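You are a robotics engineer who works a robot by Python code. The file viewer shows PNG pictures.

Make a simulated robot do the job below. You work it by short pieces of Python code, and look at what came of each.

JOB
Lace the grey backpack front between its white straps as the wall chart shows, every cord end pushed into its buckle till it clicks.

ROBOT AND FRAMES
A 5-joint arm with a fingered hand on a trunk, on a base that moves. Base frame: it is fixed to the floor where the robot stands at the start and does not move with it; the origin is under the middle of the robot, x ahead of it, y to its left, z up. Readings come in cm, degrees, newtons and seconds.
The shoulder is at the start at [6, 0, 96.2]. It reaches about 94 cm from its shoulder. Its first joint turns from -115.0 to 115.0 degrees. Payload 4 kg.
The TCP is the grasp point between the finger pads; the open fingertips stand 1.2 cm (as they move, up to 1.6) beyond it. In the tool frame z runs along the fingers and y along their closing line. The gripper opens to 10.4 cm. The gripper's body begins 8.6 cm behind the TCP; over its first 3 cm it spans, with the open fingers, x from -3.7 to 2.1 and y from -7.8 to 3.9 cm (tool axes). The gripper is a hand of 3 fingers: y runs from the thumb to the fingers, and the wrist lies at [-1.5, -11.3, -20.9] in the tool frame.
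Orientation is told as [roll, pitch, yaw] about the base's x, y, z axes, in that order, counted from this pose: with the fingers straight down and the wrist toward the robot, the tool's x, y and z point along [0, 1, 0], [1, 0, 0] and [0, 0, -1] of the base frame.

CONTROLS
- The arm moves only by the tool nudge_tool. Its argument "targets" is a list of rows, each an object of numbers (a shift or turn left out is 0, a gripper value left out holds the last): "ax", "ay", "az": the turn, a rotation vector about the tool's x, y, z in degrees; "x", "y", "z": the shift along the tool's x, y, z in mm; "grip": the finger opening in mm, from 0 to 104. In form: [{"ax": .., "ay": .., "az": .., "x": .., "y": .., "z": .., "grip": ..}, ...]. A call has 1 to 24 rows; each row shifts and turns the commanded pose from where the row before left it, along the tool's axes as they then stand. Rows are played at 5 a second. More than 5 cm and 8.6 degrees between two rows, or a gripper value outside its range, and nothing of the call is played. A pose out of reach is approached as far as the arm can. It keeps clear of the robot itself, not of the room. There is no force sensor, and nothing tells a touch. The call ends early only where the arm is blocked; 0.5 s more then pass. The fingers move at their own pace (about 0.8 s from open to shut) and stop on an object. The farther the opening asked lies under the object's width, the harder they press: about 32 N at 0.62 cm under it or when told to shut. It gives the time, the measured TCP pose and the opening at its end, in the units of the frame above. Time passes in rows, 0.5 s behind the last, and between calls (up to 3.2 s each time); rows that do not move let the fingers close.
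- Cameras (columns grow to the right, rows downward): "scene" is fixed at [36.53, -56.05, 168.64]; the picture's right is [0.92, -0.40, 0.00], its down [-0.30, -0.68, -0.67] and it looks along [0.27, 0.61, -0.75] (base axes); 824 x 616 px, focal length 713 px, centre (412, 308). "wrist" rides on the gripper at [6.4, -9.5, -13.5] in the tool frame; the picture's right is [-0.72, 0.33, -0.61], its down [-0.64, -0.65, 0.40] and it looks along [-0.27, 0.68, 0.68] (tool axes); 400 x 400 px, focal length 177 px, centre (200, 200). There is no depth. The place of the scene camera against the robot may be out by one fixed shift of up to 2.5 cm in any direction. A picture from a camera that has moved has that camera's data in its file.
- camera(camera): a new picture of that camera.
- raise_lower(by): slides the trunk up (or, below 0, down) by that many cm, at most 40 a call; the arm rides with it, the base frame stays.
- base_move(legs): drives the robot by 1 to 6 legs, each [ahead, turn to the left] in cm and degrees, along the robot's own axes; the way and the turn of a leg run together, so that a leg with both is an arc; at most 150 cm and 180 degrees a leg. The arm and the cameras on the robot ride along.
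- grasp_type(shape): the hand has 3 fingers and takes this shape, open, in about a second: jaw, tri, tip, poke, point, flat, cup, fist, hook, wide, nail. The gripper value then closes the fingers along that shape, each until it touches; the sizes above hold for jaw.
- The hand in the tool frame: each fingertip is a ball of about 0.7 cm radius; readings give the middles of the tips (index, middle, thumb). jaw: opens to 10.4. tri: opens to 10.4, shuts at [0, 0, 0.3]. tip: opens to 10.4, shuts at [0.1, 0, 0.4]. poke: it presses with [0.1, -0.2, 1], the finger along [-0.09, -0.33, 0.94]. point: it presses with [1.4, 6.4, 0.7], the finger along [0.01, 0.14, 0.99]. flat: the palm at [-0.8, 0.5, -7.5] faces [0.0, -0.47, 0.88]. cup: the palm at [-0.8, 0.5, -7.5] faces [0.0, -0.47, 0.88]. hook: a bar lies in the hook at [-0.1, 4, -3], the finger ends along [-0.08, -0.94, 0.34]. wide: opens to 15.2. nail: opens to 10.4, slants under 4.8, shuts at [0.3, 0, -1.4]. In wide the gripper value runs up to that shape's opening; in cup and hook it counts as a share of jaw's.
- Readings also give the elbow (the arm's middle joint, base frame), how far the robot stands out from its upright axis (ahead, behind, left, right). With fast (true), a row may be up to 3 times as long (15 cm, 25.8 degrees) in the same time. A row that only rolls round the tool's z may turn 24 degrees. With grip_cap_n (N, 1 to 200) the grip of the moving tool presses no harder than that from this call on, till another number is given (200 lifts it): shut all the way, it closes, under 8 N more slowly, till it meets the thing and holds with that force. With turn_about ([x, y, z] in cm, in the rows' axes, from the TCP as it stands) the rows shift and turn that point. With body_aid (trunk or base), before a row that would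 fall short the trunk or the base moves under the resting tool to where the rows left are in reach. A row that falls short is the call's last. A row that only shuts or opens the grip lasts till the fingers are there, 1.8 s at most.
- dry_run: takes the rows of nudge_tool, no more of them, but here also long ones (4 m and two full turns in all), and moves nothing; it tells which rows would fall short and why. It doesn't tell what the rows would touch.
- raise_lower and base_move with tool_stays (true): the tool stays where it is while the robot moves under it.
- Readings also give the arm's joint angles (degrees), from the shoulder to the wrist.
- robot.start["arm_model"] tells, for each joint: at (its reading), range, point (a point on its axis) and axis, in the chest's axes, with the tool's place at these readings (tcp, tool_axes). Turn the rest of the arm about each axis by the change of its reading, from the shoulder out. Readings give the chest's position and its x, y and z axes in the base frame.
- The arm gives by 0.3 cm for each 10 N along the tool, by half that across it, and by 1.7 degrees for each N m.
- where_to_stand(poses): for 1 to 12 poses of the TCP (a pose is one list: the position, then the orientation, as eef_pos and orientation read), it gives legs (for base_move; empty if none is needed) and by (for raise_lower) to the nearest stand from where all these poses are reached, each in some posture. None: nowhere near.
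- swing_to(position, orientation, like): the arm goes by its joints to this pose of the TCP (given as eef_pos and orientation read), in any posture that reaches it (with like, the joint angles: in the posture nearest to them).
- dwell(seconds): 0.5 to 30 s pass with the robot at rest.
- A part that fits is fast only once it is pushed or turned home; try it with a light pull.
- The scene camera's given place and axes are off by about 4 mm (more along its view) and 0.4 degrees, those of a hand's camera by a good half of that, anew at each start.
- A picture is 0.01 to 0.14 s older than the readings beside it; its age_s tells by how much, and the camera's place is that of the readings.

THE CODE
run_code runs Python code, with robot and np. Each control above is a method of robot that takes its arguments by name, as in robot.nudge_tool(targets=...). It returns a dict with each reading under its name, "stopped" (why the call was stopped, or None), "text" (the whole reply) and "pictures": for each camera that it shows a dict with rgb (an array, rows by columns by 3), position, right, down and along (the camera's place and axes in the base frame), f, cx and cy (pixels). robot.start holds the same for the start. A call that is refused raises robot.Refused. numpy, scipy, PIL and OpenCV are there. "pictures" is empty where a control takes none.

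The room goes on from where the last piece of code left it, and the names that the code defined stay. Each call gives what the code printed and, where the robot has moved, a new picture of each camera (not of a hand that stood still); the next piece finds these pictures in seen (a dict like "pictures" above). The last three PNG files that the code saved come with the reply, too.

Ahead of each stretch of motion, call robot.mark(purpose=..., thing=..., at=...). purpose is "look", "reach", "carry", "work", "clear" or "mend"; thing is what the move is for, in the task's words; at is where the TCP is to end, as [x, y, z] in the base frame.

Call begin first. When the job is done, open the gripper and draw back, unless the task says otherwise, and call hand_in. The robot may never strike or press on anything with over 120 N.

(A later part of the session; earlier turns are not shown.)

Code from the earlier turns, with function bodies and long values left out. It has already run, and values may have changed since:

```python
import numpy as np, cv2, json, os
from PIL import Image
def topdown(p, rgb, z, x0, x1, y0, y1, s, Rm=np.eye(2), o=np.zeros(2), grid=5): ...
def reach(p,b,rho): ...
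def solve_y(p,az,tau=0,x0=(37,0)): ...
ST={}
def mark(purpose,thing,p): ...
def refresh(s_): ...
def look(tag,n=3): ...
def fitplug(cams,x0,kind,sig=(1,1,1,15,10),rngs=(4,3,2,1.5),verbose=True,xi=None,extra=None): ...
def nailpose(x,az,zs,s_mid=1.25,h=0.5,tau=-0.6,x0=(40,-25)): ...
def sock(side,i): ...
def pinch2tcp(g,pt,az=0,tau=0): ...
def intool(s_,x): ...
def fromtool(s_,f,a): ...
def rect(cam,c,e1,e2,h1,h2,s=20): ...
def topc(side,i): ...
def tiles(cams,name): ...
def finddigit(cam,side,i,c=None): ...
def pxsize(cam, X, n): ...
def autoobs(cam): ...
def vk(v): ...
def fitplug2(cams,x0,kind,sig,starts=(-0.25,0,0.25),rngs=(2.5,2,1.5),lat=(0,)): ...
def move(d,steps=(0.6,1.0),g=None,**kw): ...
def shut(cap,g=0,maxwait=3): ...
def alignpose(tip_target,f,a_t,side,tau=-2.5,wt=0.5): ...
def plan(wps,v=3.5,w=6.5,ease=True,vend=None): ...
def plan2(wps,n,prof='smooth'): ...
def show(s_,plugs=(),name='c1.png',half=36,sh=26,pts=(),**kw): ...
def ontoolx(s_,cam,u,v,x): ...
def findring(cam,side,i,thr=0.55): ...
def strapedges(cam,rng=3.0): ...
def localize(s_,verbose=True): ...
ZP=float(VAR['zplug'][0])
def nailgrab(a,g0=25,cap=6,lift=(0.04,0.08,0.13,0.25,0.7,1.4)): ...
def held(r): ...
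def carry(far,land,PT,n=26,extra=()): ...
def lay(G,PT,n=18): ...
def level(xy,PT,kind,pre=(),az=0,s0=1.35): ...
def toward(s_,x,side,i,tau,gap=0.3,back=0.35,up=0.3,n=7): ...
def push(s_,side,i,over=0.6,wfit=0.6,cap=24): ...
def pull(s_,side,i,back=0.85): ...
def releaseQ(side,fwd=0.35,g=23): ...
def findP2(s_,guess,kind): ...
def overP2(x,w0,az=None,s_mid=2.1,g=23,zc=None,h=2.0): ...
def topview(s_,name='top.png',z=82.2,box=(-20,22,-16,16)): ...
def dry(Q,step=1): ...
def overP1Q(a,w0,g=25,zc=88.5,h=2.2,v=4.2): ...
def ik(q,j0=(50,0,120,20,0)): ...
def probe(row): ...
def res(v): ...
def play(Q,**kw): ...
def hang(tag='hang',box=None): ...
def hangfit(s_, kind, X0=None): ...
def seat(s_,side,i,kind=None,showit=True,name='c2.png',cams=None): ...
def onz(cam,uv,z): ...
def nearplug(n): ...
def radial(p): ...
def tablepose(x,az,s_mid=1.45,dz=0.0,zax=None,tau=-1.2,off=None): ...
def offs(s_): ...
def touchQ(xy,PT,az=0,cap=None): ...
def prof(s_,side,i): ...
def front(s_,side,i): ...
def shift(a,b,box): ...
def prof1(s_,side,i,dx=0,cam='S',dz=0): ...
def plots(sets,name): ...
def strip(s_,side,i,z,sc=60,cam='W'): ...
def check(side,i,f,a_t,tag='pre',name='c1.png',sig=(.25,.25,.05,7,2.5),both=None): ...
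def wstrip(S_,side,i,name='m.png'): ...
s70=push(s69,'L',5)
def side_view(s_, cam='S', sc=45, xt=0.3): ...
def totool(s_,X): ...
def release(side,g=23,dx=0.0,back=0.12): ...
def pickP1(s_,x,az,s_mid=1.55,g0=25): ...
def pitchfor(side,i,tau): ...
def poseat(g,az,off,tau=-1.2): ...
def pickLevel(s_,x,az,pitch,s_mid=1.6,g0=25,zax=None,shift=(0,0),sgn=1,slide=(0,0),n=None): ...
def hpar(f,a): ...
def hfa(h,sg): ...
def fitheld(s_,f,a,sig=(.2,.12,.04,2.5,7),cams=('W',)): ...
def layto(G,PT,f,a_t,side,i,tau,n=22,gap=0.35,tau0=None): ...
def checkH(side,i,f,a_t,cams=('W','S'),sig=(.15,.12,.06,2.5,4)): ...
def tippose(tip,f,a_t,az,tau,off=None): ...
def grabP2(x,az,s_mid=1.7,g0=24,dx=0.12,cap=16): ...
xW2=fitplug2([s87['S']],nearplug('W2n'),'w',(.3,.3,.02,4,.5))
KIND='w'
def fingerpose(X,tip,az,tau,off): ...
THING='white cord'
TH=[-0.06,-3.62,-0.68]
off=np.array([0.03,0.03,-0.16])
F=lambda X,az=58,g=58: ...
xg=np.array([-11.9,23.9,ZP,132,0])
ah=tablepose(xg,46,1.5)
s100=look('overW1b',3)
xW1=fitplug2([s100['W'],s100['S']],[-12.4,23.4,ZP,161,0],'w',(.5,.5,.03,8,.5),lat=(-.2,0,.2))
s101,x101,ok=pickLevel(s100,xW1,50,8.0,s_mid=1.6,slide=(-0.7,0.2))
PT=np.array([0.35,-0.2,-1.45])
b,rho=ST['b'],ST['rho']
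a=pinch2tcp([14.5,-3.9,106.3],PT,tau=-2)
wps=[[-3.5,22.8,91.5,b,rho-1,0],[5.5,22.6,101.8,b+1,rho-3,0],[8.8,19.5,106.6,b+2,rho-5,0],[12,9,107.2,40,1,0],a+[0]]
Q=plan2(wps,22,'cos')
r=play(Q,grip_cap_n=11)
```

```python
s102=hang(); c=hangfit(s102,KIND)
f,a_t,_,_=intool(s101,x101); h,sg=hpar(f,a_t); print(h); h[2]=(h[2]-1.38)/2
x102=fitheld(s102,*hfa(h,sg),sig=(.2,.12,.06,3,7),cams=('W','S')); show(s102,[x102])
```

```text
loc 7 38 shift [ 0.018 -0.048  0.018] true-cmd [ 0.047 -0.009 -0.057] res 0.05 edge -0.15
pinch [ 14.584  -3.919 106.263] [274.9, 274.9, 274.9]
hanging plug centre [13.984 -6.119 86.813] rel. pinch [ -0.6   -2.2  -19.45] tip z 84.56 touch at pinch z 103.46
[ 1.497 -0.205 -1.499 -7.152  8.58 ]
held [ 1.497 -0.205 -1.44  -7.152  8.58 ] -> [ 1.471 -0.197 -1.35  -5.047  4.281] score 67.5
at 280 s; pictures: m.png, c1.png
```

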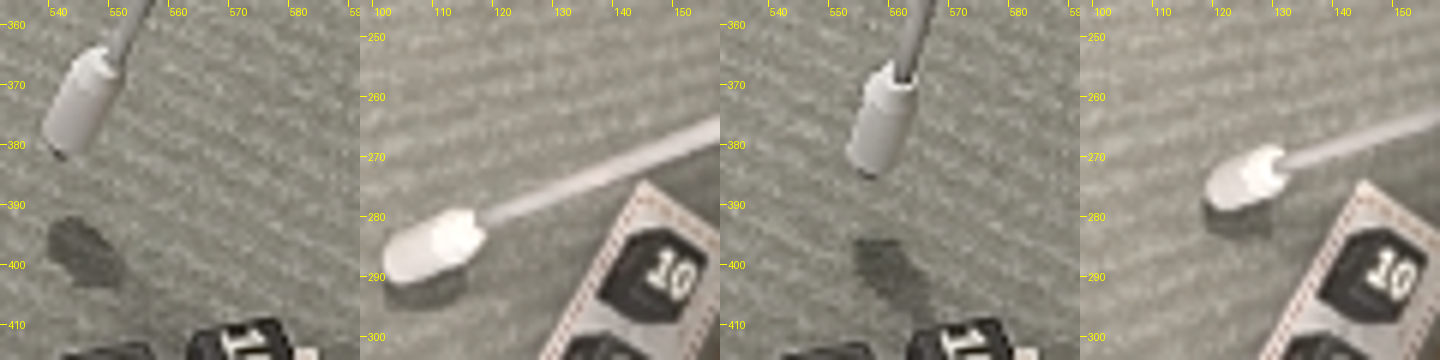

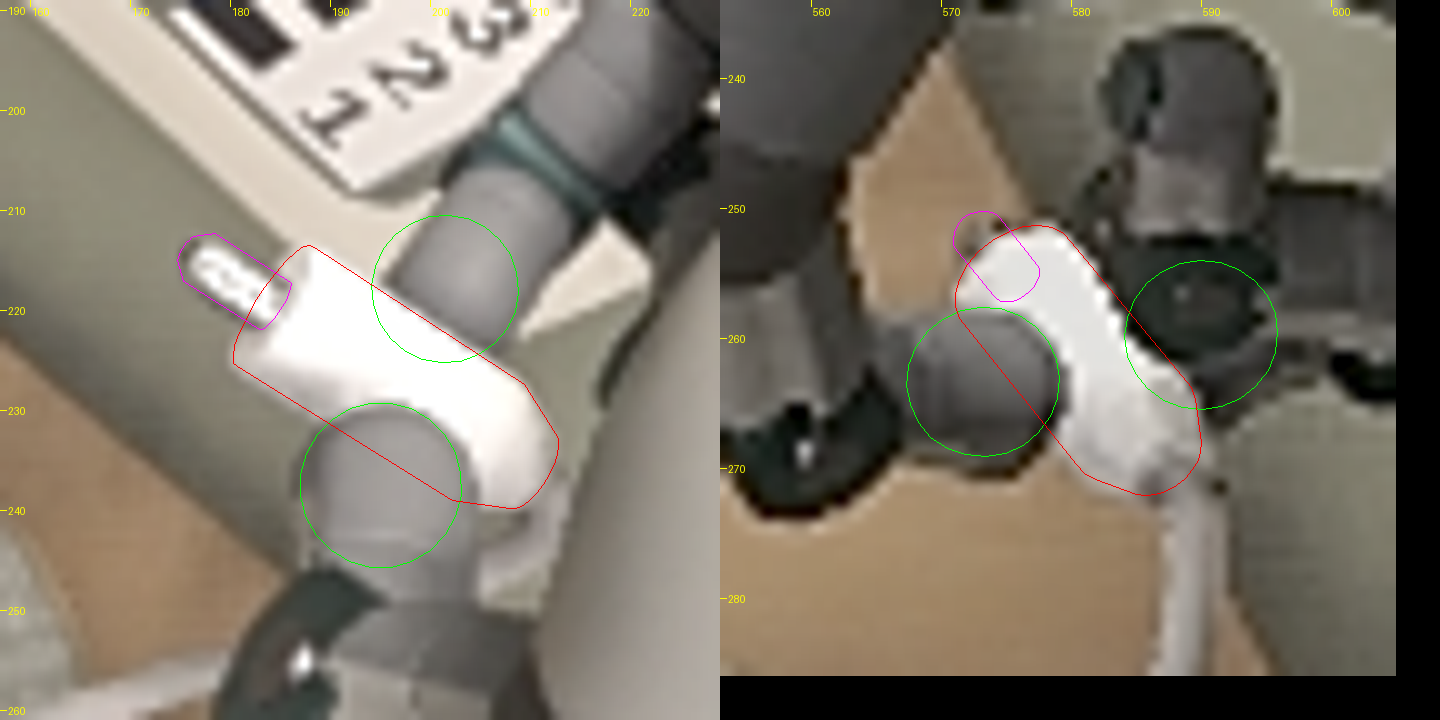

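```python
s103=hang(); c=hangfit(s103,KIND)
for k in range(3): s_=look('h',1); hangfit(s_,KIND)
```

```text
loc 7 38 shift [ 0.018 -0.047  0.019] true-cmd [ 0.046 -0.008 -0.057] res 0.06 edge -0.15
pinch [ 14.584  -3.918 106.264] [274.9, 274.9, 274.9]
hanging plug centre [14.284 -6.218 86.814] rel. pinch [ -0.3   -2.3  -19.45] tip z 84.56 touch at pinch z 103.46
hanging plug centre [14.268 -6.174 86.796] rel. pinch [ -0.3   -2.3  -19.45] tip z 84.55 touch at pinch z 103.46
hanging plug centre [14.268 -6.174 86.796] rel. pinch [ -0.3   -2.3  -19.45] tip z 84.55 touch at pinch z 103.46
hanging plug centre [14.268 -6.174 86.796] rel. pinch [ -0.3   -2.3  -19.45] tip z 84.55 touch at pinch z 103.46
at 280 s; pictures: m.png
```

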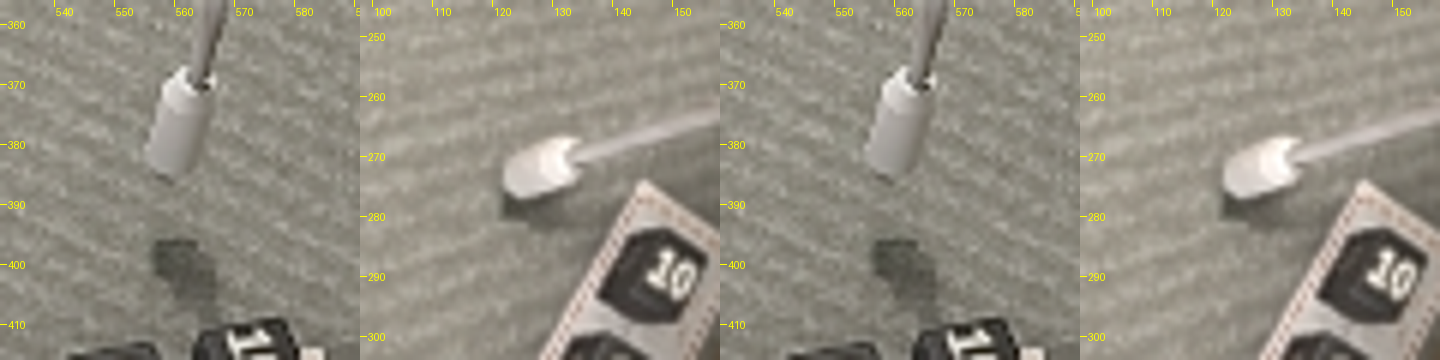

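```python
robot.dwell(seconds=0.5); s_=look('h',1); c2=hangfit(s_,KIND)
assert np.linalg.norm(c2-c)<0.6
x103=fitheld(s103,*hfa(h,sg),sig=(.2,.12,.06,3,7),cams=('W','S'))
f,a_t,_,_=intool(s103,x103); OFF=np.array([0.06,0.0,-0.15])
G=[(14.7,-3.3,105.1),(14.7,-1.9,104.0),(14.6,0.2,102.7),(13.8,3,99),(10.8,5,94),(6.2,6,89.3),(2.6,6.6,86),(1.7,7.0,85)]
Q=layto(G,PT,f,a_t,'L',6,14,n=20); print(np.round(Q[-7:],1))
r=play(Q)
s104=checkH('L',6,f,a_t); topview(s104)
```

```text
hanging plug centre [14.368 -6.274 86.797] rel. pinch [ -0.2   -2.4  -19.45] tip z 84.55 touch at pinch z 103.46
held [ 1.497 -0.205 -1.44  -7.152  8.58 ] -> [ 1.492 -0.191 -1.317 -3.814  3.906] score 63.6
align: az 90.6 el 1.6 lean 4.5 tau 14.2
[[ 4.7  5.9 86.6 24.2  8.7  0. ]
 [ 3.3  6.1 85.3 23.3  9.9  0. ]
 [ 2.1  6.4 84.2 23.2 10.9  0. ]
 [ 1.5  6.9 83.2 23.2 11.4  0. ]
 [ 1.4  7.4 82.4 23.2 11.4  0. ]
 [ 1.4  7.9 82.1 23.2 11.4  0. ]
 [ 1.4  8.  82.  23.2 11.4  0. ]]
t 284.9 cmd [ 1.445  8.046 82.032] err [ 0.049  0.142 -0.022] rot err [-0.091  0.003 -0.03 ] gap 0.73 [[0.42, 0.96, -1.43], [-0.86, -0.3, -5.75], [0.23, -1.31, -1.52]]
loc 11 35 shift [ 0.021 -0.072 -0.089] true-cmd [ 0.018  0.007 -0.125] res 0.07 edge -0.01
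held [ 1.492 -0.191 -1.317 -3.814  3.906] -> [ 1.483 -0.218 -1.338 -5.015  6.753] score 45.2
held [ 1.492 -0.191 -1.317 -3.814  3.906] -> [ 1.461 -0.201 -1.311 -5.596  5.453] score 61.6
tip-socket W [-0.14  -0.352 -0.054] WS [-0.14  -0.373 -0.026] rigid [-0.043 -0.342  0.023]
at 285 s; pictures: scene, wrist, c1.png, top.png
```

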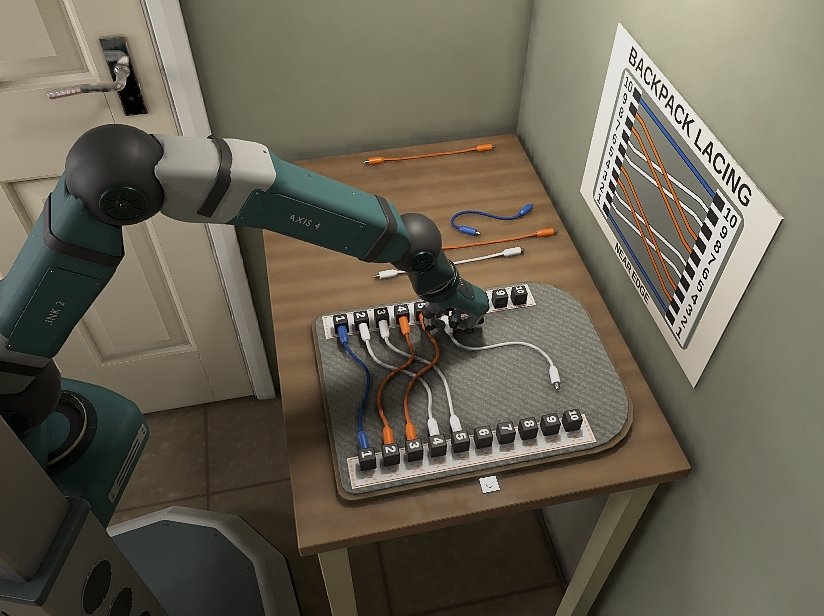

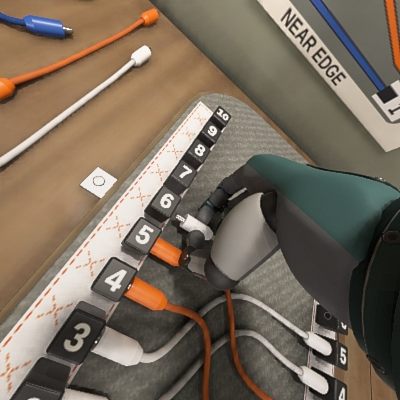

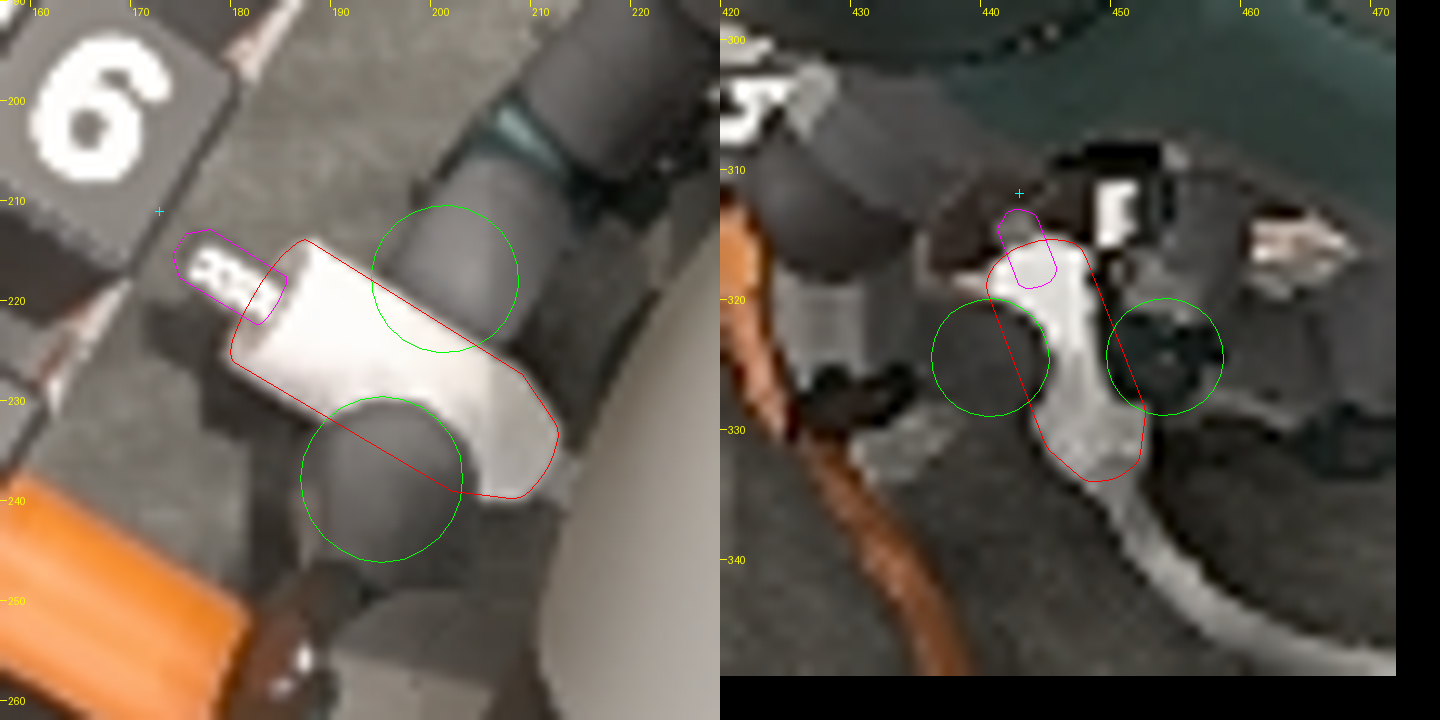

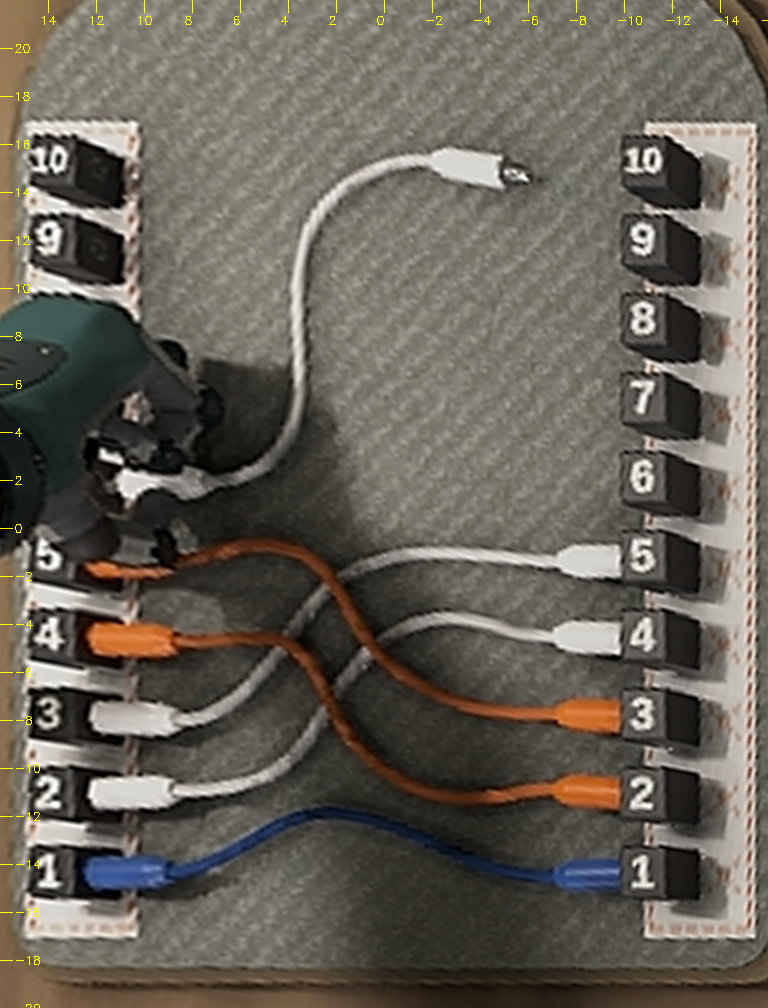

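```python
e=np.array([-0.13,-0.36,-0.03]); s104['e']=(e,e)
s105=push(s104,'L',6,over=0.6); wstrip([s105,s70],'L',6); 
Image.fromarray(np.vstack([np.hstack([strip(s_,'L',i,83.29),strip(s_,'L',i,83.29,cam='S')]) for s_,i in ((s105,6),(s70,5),(s104,5),(s104,4))])).save('m.png')
```

```text
t 286.7 cmd [ 1.575  9.906 82.062] err [ 0.167 -0.028 -0.132] rot err [-0.081  0.123 -0.128] gap 0.54 [[0.3, 0.86, -1.42], [-0.91, -0.17, -5.82], [-0.11, -1.2, -1.6]]
loc 10 34 shift [-0.011 -0.039 -0.037] true-cmd [ 0.033 -0.007 -0.076] res 0.07 edge 0.04
plug [ 1.604 10.78  83.537 95.378  0.452] score 58.6
PUSH proud 0.22 force 1.0 face-socket [-0.028 -0.223  0.243]
at 287 s; pictures: scene, wrist, c2.png, m.png
```

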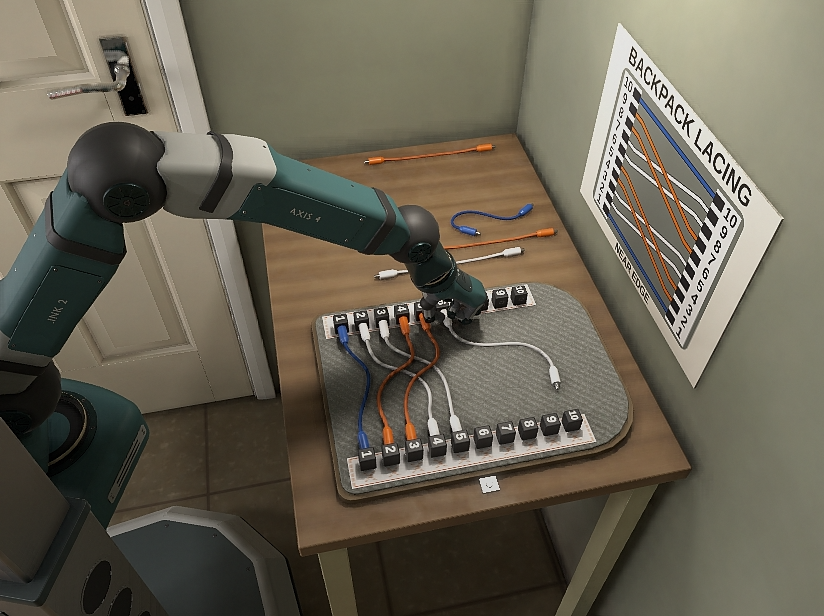

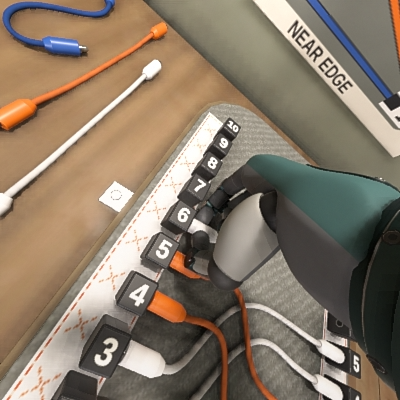

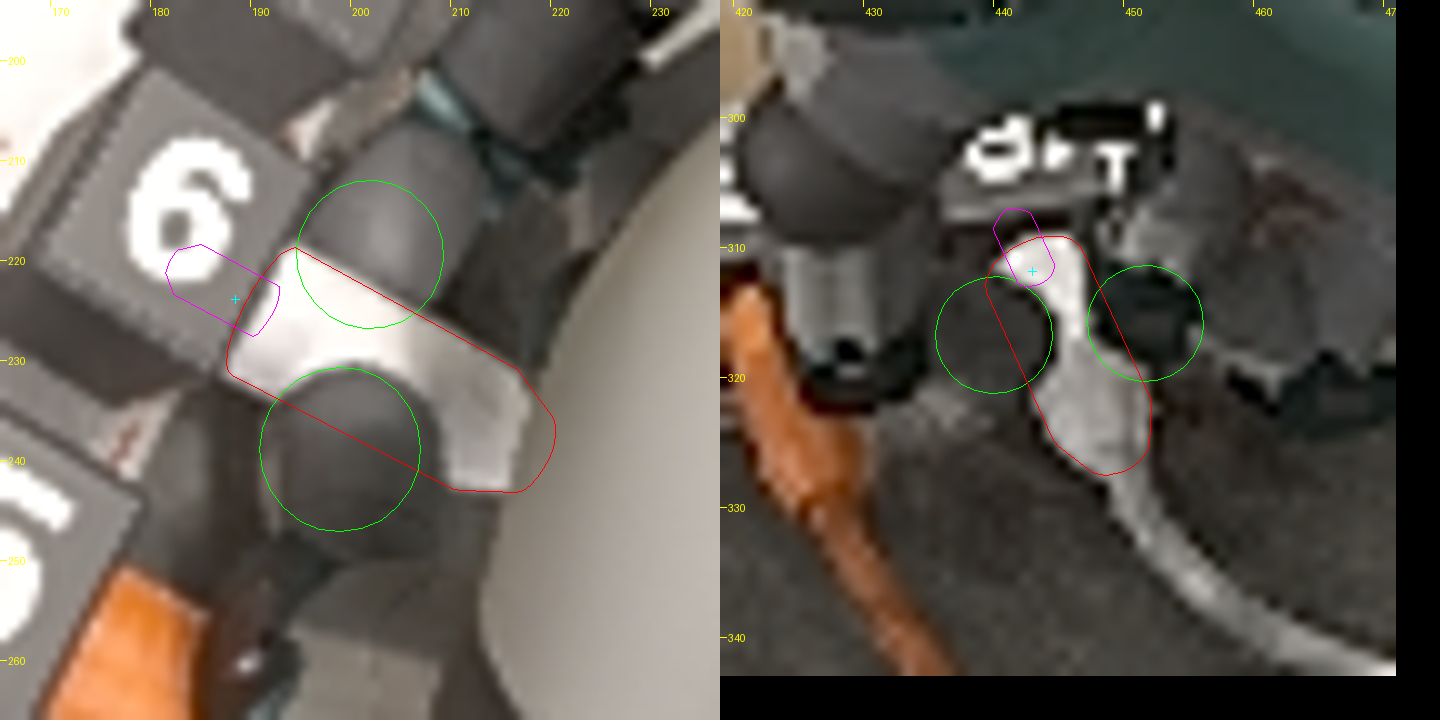

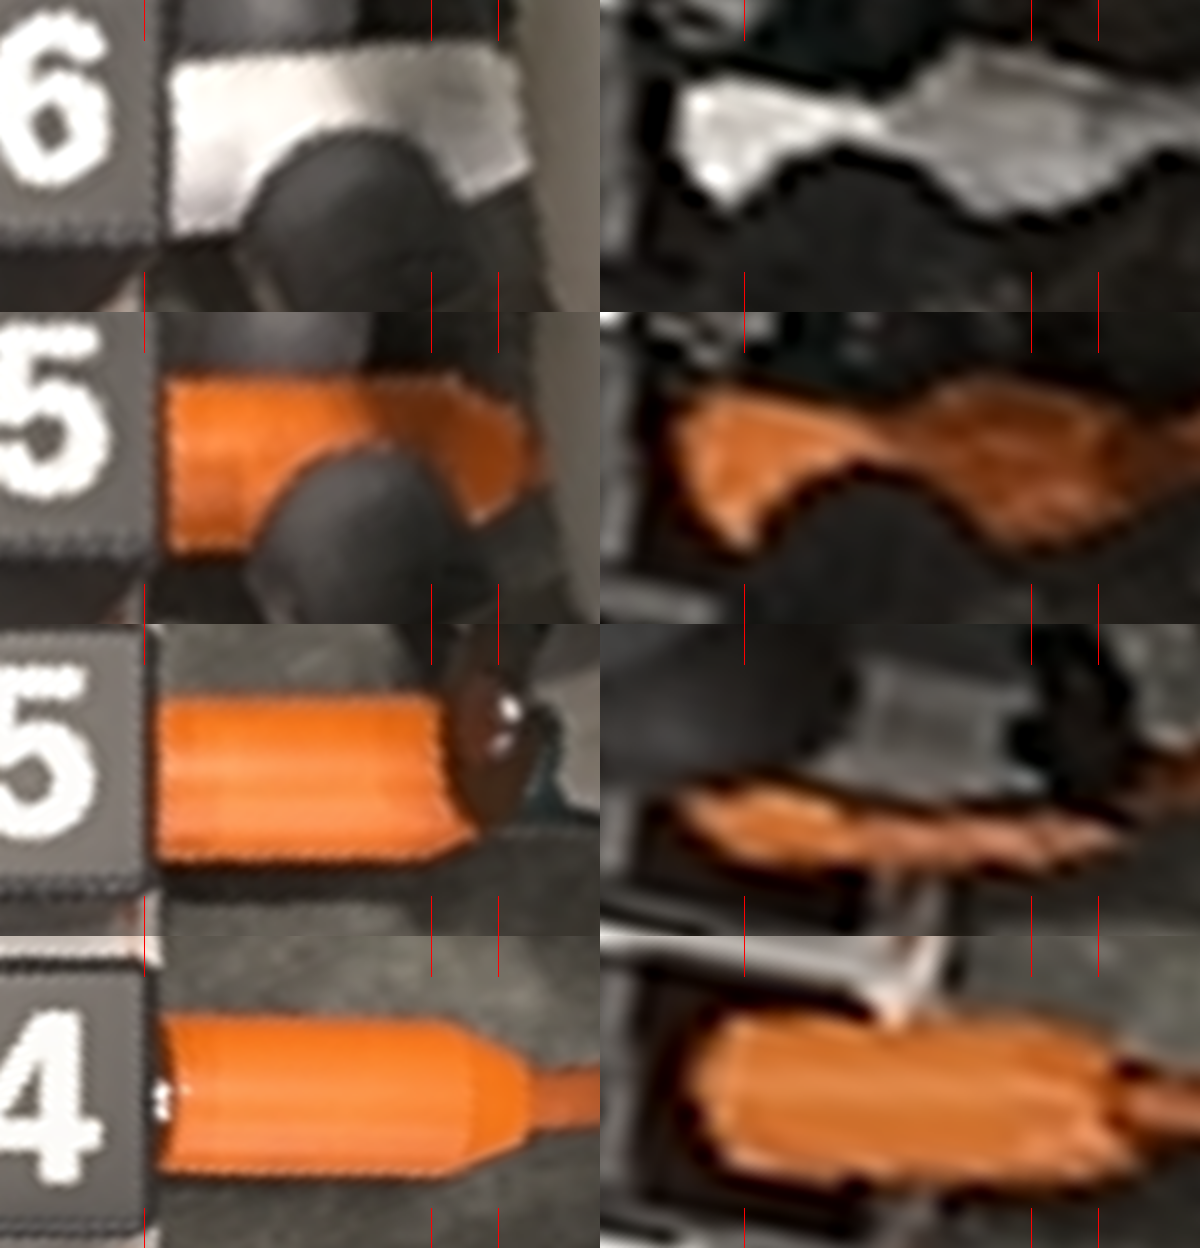

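```python
def repush(side,i,back=1.0,fwd=0.6,cap=32,g=19,dz=-0.08):
    sg=1 if side=='L' else -1; p=ST['p'].copy(); R=ST['R']; az=np.degrees(np.arctan2(R[1,1],R[0,1])); tau=-np.degrees(np.arcsin(R[2,1]))
    P_=lambda d,gg:[*(p+d),*solve_y(p+d,az,tau,(ST['b'],ST['rho'])),gg]
    B=np.array([0,-sg*back,dz]); Fw=np.array([0,sg*fwd,0])
    mark('work',THING+' end, %s buckle %d'%('left' if sg>0 else 'right',i),p+B+Fw)
    play([P_(B*0,g),P_(B*0.55,g),P_(B,g),P_(B,0),P_(B,0)],grip_cap_n=cap)
    s1_=look('regrip',3); localize(s1_)
    play([P_(B+Fw*k,0) for k in (0.35,0.75,1)])
    s2_=look('home2'+side+str(i),4); localize(s2_)
    Image.fromarray(np.vstack([np.hstack([strip(s_,side,i,83.29),strip(s_,side,i,83.29,cam='S')]) for s_ in (s1_,s2_)])).save('m.png')
    return s2_
s106=repush('L',6)
```

```text
t 289.7 cmd [ 1.575  8.906 81.982] err [ 0.172  0.117 -0.132] rot err [0.    0.136 0.075] gap 0.5 [[0.41, 0.83, -1.36], [-0.9, -0.33, -5.37], [0.14, -1.17, -1.56]]
loc 11 34 shift [-0.001  0.027 -0.084] true-cmd [ 0.062  0.071 -0.113] res 0.06 edge 0.0
t 290.7 cmd [ 1.575  9.506 81.982] err [-0.013 -0.214  0.038] rot err [-0.018  0.206  0.268] gap 0.46 [[0.41, 0.83, -1.36], [-0.92, -0.14, -5.83], [-0.03, -1.16, -1.58]]
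loc 10 33 shift [ 0.047 -0.159 -0.092] true-cmd [ 0.036 -0.275 -0.106] res 0.08 edge 0.02
at 291 s; pictures: scene, wrist, m.png
```

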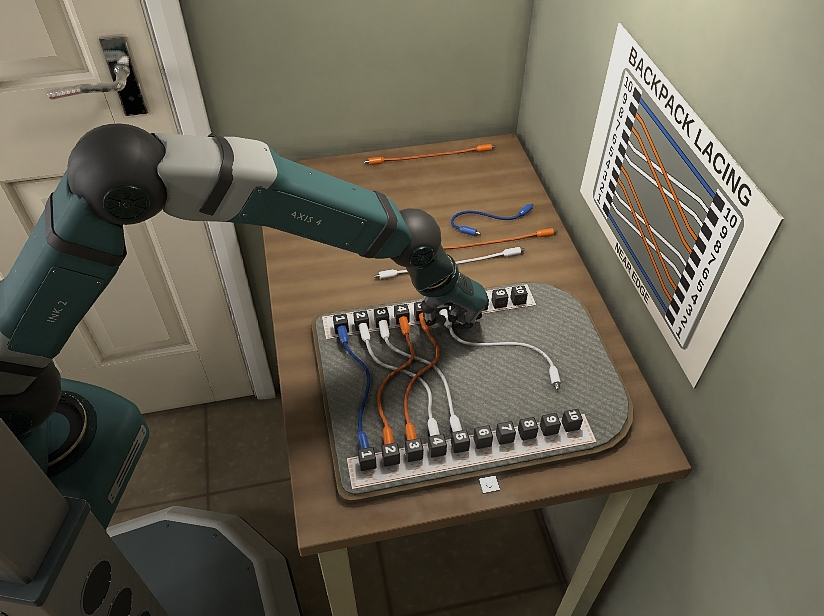

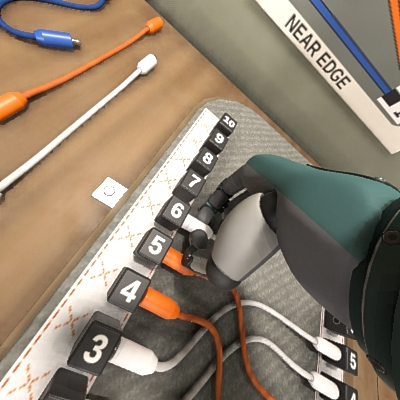

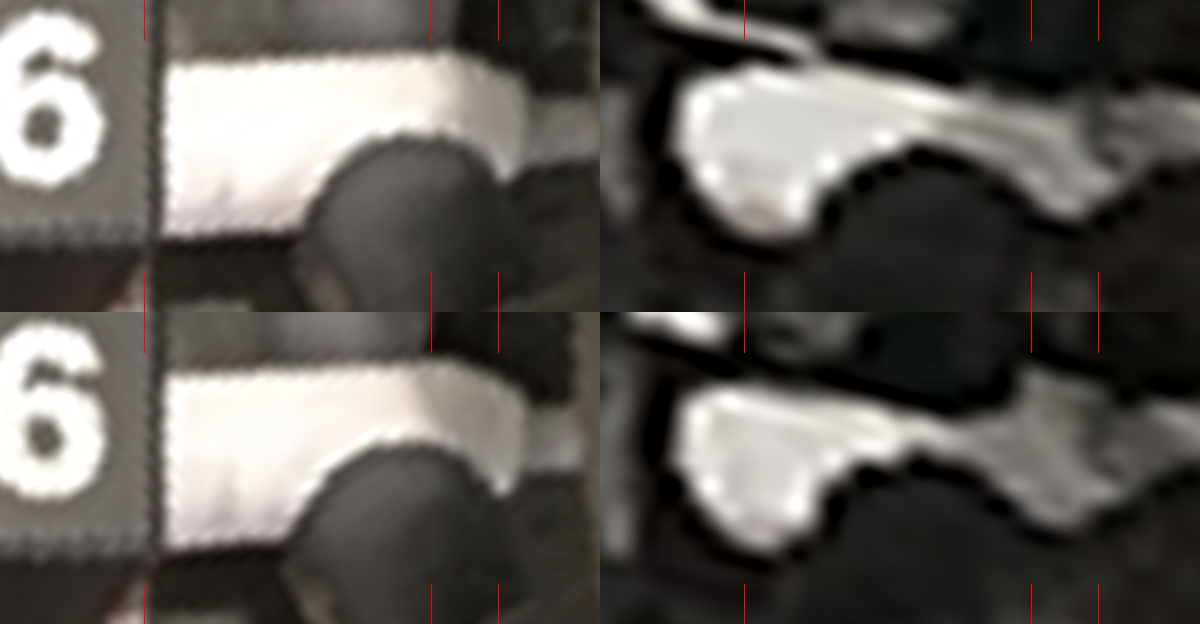

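```python
xW2=fitplug2([s103['S']],xW2,'w',(.4,.4,.02,6,.5),lat=(-.2,0,.2))
azW=radial(xW2)+38; OFF=np.array([0.1,0.04,-0.13]); aW=tablepose(xW2,azW,s_mid=1.45)
w0=release('L',g=22,back=0.2); w0[0][5]=25
mark('reach',THING+' end',aW)
p=np.array(w0[0][:3]); b,rho=w0[0][3:5]
wps=w0+[[p[0]-0.6,p[1]+1.5,87.2,b+5,rho-12,25],[p[0]-2.5,p[1]+7,88.3,b+15,rho-34,25],[aW[0]+0.2,aW[1]-2.2,86.3,aW[3],aW[4]+2,25],[aW[0],aW[1]-0.2,aW[2]+3.6,aW[3],aW[4],25],[aW[0],aW[1],aW[2]+2.2,aW[3],aW[4],25]]
r=play(plan(wps,v=4.0,w=7.2))
s107=look('overW2',3)
xW2=fitplug2([s107['W'],s107['S']],xW2,'w',(.4,.4,0.03,6,0.5)); show(s107,[xW2],half=45)
```

```text
plug [ -6.287  23.406  80.763 182.082  -0.018] score 25.3
pose [-3.964 23.02  79.763] b,rho 51.0 -49.9 lean -36.4 reach 40.9 misalign 28.2
t 291.8 cmd [ 1.575  9.306 81.982] err [0.132 0.076 0.108] rot err [ 0.009  0.034 -0.017] gap 2.69 [[0.2, 1.96, -1.38], [-0.84, -0.34, -5.08], [0.26, -2.16, -1.5]]
t 295.3 cmd [-3.964 23.02  81.963] err [ 0.346 -0.011 -0.093] rot err [-0.196 -0.064  0.072] gap 2.55 [[0.19, 2.0, -1.38], [-0.91, -0.43, -4.88], [0.18, -2.07, -1.52]]
plug [ -6.336  23.422  80.767 182.583  -0.066] score 64.4
at 295 s; pictures: scene, wrist, c1.png
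```

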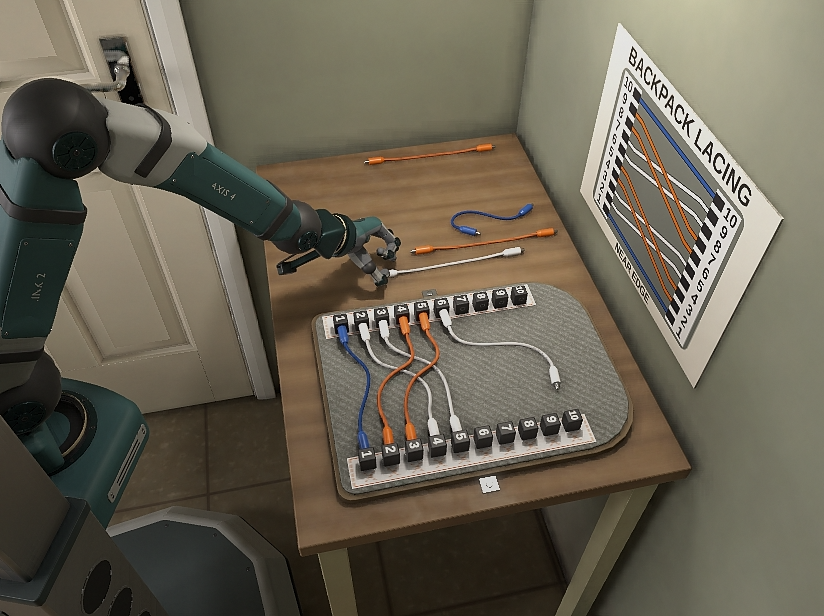

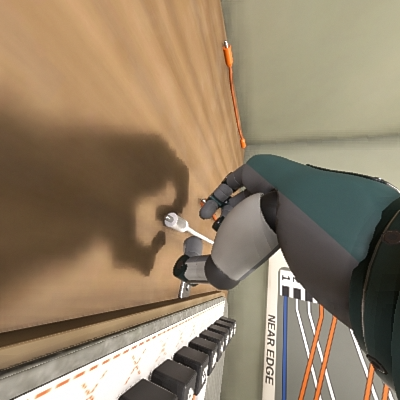

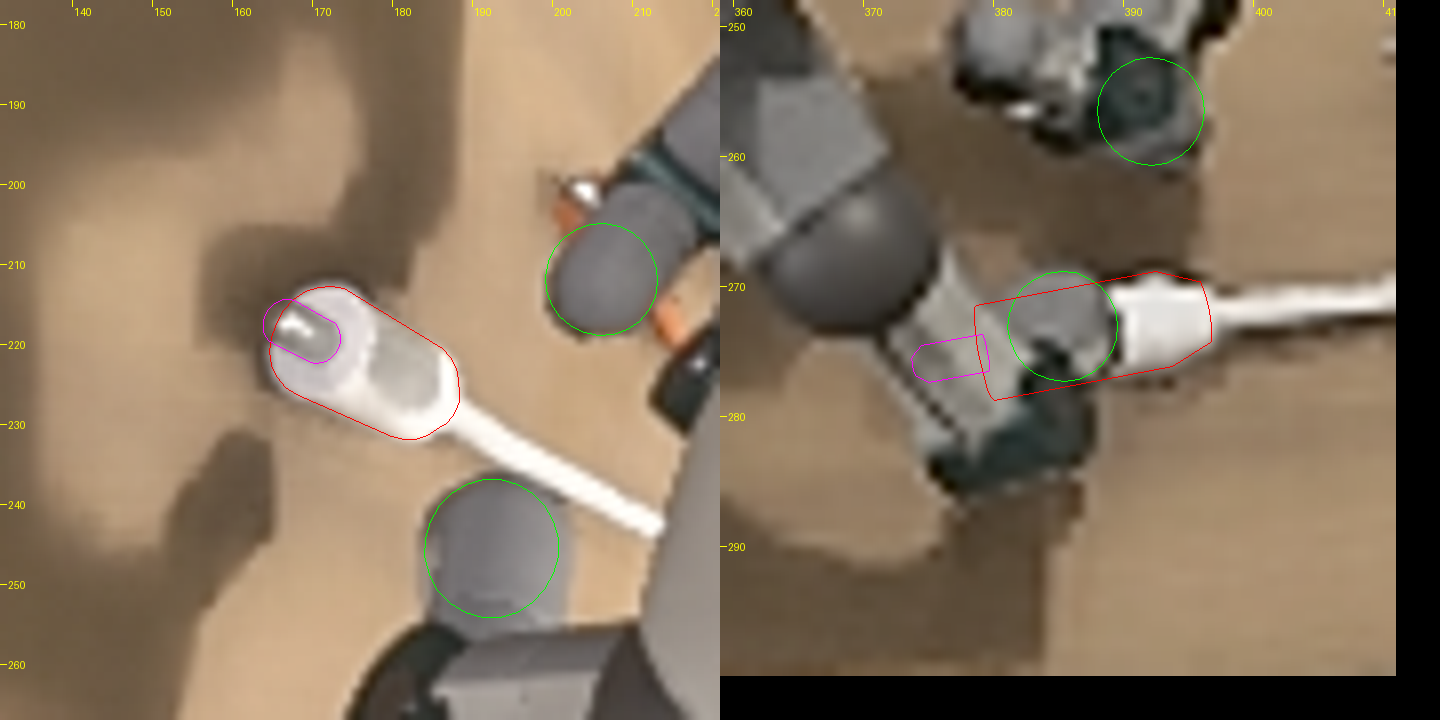

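```python
print(s107['W']['position'])
assert s107['W']['position'][2]-2.2>84
s108,x108,ok=pickLevel(s107,xW2,azW,8.0,s_mid=1.5)
```

```text
[-19.597  20.065  88.842]
az 63.9 -> 12.9 lean -36.2 -> 8.0
t 299.8 cmd [-4.983 23.465 79.272] err [0.097 0.13  0.018] rot err [ 0.123 -0.198 -0.159] gap 0.83 [[0.27, 0.94, -1.42], [-0.81, -0.36, -5.6], [0.22, -1.34, -1.49]]
t 301.0 cmd [-4.983 23.465 79.392] err [ 0.168  0.032 -0.072] rot err [ 0.123 -0.198 -0.159] gap 0.64 [[0.42, 0.89, -1.39], [-0.86, -0.19, -5.79], [0.22, -1.34, -1.49]]
tips apart 2.24
tips [-4.133 23.916 80.801] [-6.259 23.207 80.83 ]
plug [ -5.569  24.662  80.779 108.81   -0.853] score 42.1
(array([ 1.461, -0.341, -1.248]), array([ 0.984, -0.101,  0.149]), np.float64(8.560212352229469), np.float64(-5.87114037811506))
at 301 s; pictures: scene, wrist, c1.png
```

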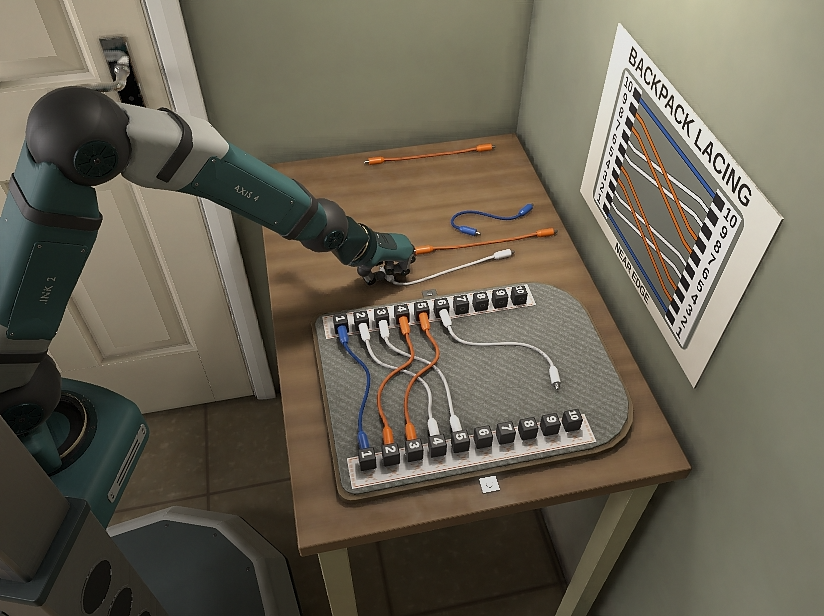

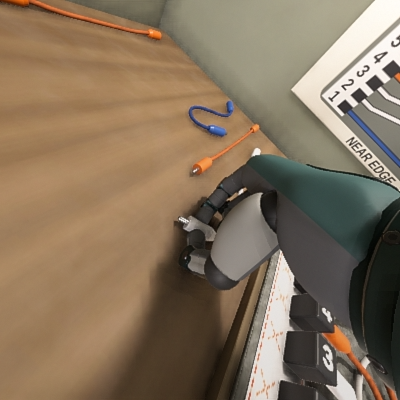

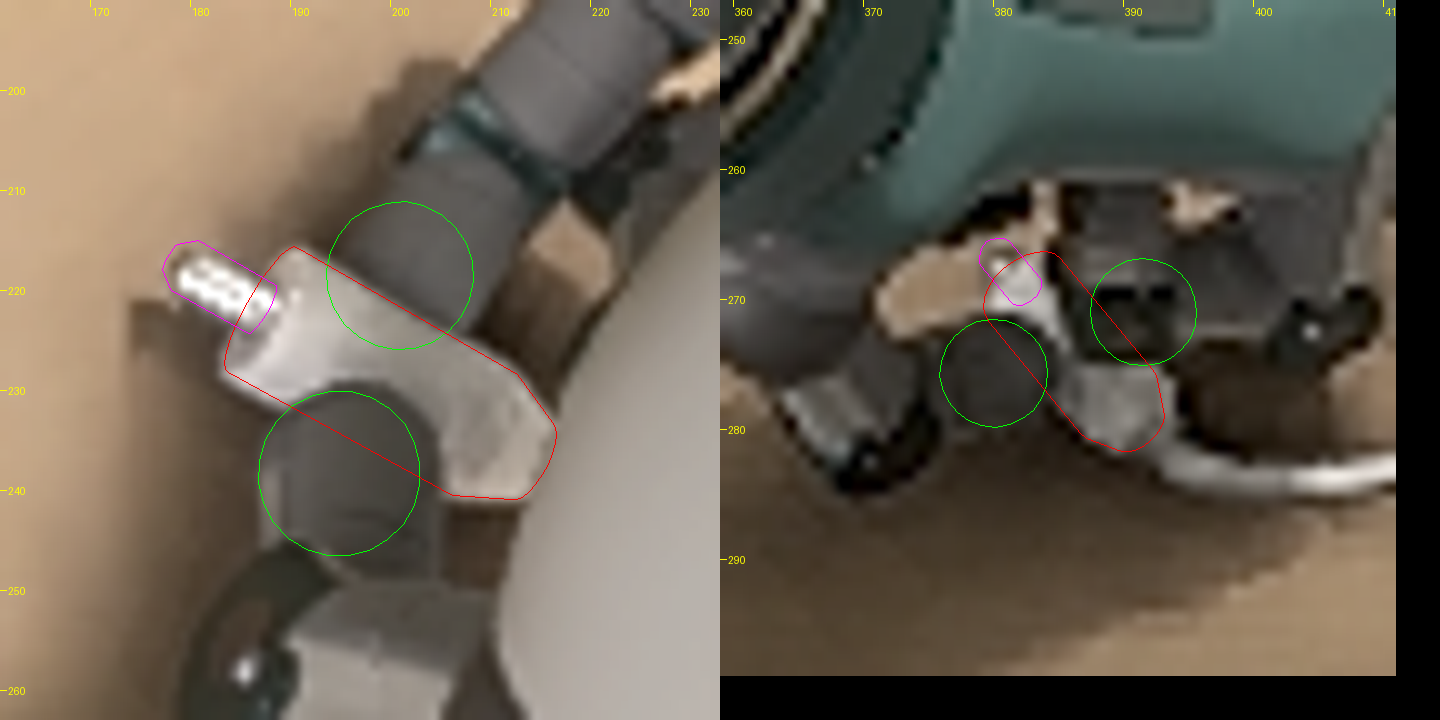

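```python
PT=np.array([0.33,-0.2,-1.43]); b,rho=ST['b'],ST['rho']
a=pinch2tcp([19.0,-1.8,106.2],PT,tau=-8); print(a,b,rho)
wps=[[3.5,25,91.5,b+1,rho-1,0],[12.5,25.5,101.0,b+6,rho-3,0],[15,22,106.3,b+9,rho-5,0],[17,11,107.2,47,1,0],a+[0]]
Q=plan2(wps,24,'cos'); print(len(Q),max(reach(q[:3],q[3],q[4]) for q in Q))
mark('carry',THING,a)
r=play(Q,grip_cap_n=11); held(r)
```

```text
[np.float64(19.39540603364143), np.float64(-2.1781201801776415), np.float64(104.82359918704529), np.float64(45.03525782897396), np.float64(-2.7100239038923486)] 38.91334187755524 12.80081223819975
24 67.16088277130866
t 306.2 cmd [ 19.395  -2.178 104.824] err [ 0.216  0.044 -0.104] rot err [-0.198  0.129  0.057] gap 0.63 [[0.29, 0.93, -1.29], [-0.78, -0.28, -5.71], [0.21, -1.4, -1.5]]
tips apart 2.34
at 306 s; pictures: scene, wrist
```

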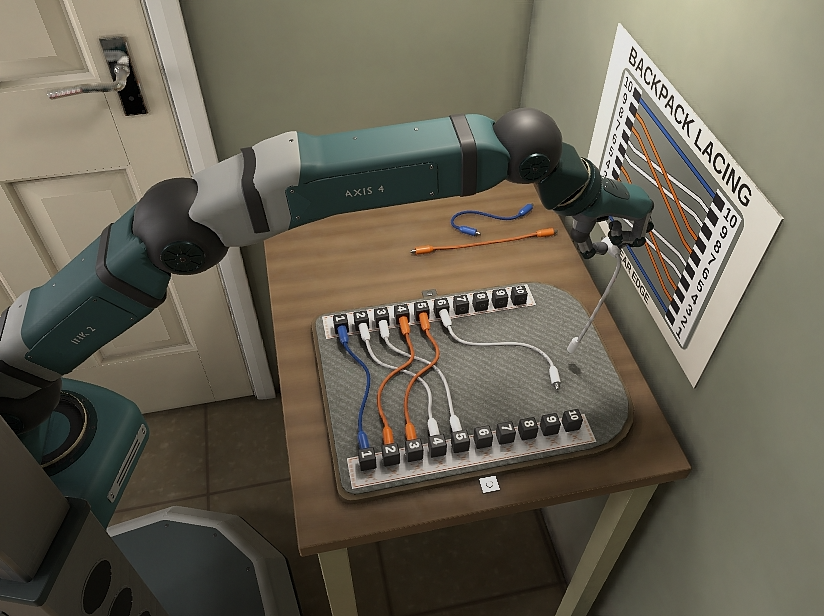

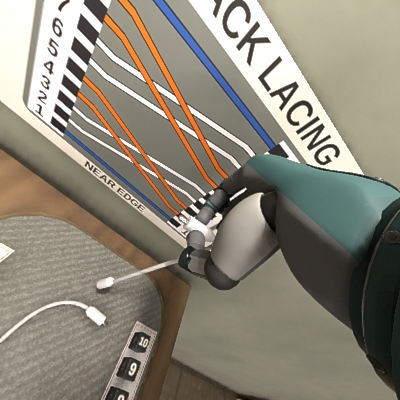

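```python
s109=hang(); c=hangfit(s109,KIND)
f,a_t,_,_=intool(s108,x108); h,sg=hpar(f,a_t); print(h); h[2]=(h[2]-1.33)/2
x109=fitheld(s109,*hfa(h,sg),sig=(.2,.12,.06,3,7),cams=('W','S')); show(s109,[x109])
```

```text
loc 3 14 shift [0.081 0.    0.027] true-cmd [ 0.162  0.021 -0.028] res 0.18 edge -0.18
pinch [ 19.124  -1.861 106.133] [306.2, 306.2, 306.2]
hanging plug centre [14.824 -3.561 82.783] rel. pinch [ -4.3   -1.7  -23.35] tip z 80.53 touch at pinch z 107.36
[ 1.149 -0.224 -1.419 -5.871  8.56 ]
held [ 1.149 -0.224 -1.375 -5.871  8.56 ] -> [ 0.86  -0.314 -1.412 -5.914  2.873] score 44.9
at 308 s; pictures: m.png, c1.png
```

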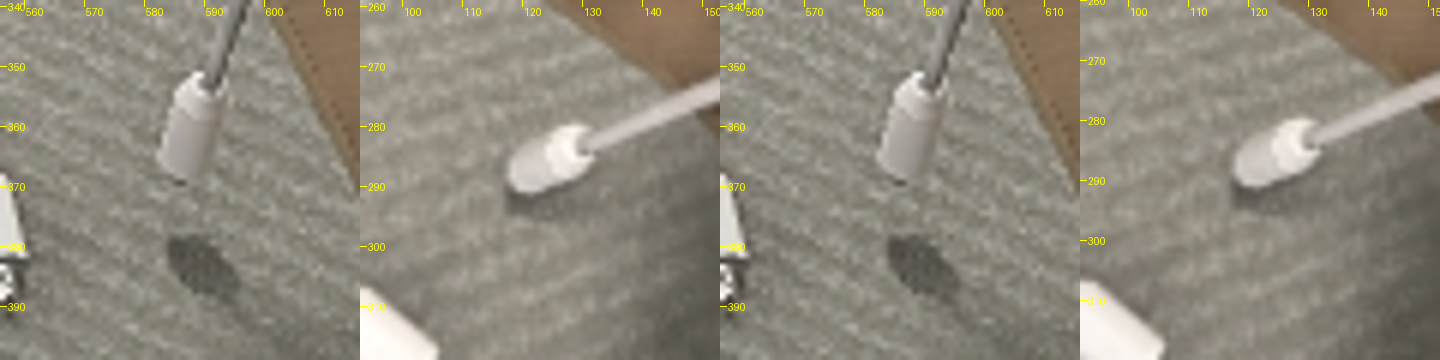

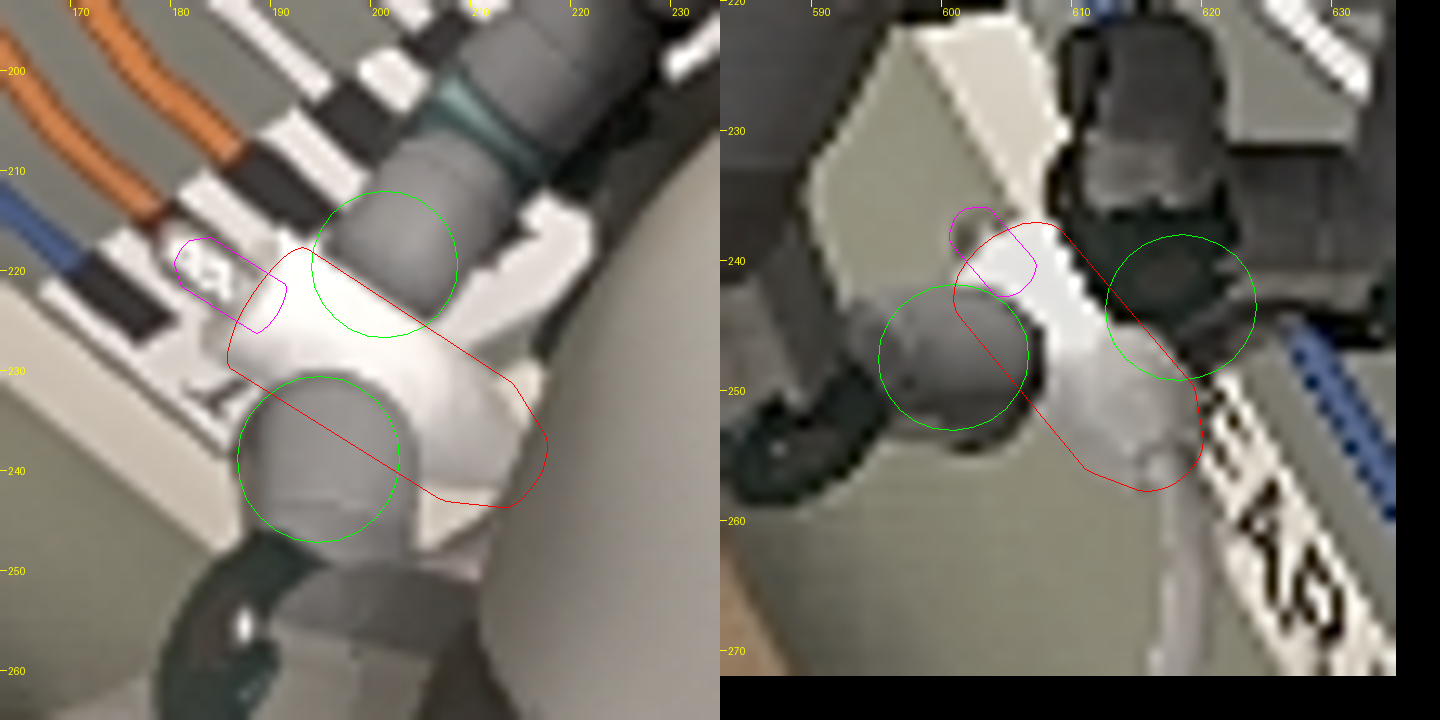

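```python
f,a_t=hfa(np.array([1.13,-0.22,-1.33,-4.5,4.5]),1); OFF=np.array([0.03,0.02,-0.13])
G=[(19.1,-1.2,105.3),(19.1,0.2,104.3),(19,2.3,103),(17.8,4.8,99.3),(14.3,6.3,94.3),(9.4,6.9,89.5),(5.8,7.1,86.2),(4.9,7.4,85)]
Q=layto(G,PT,f,a_t,'L',7,14,n=20)
r=play(Q)
s110=checkH('L',7,f,a_t); topview(s110)
```

```text
align: az 90.6 el 1.5 lean 4.8 tau 14.2
t 312.9 cmd [ 4.706  8.392 82.004] err [0.192 0.008 0.016] rot err [0.107 0.092 0.133] gap 0.63 [[0.29, 0.93, -1.29], [-0.78, -0.28, -5.71], [0.21, -1.4, -1.5]]
loc 10 36 shift [-0.    -0.01  -0.064] true-cmd [ 0.086  0.045 -0.079] res 0.05 edge -0.02
held [ 1.13 -0.22 -1.33 -4.5   4.5 ] -> [ 1.154 -0.264 -1.338 -4.597  5.696] score 46.2
held [ 1.13 -0.22 -1.33 -4.5   4.5 ] -> [ 1.112 -0.238 -1.292 -5.088  4.764] score 65.0
tip-socket W [ 0.009 -0.297  0.027] WS [ 0.015 -0.337  0.011] rigid [ 0.063 -0.323  0.048]
at 313 s; pictures: scene, wrist, c1.png, top.png
```

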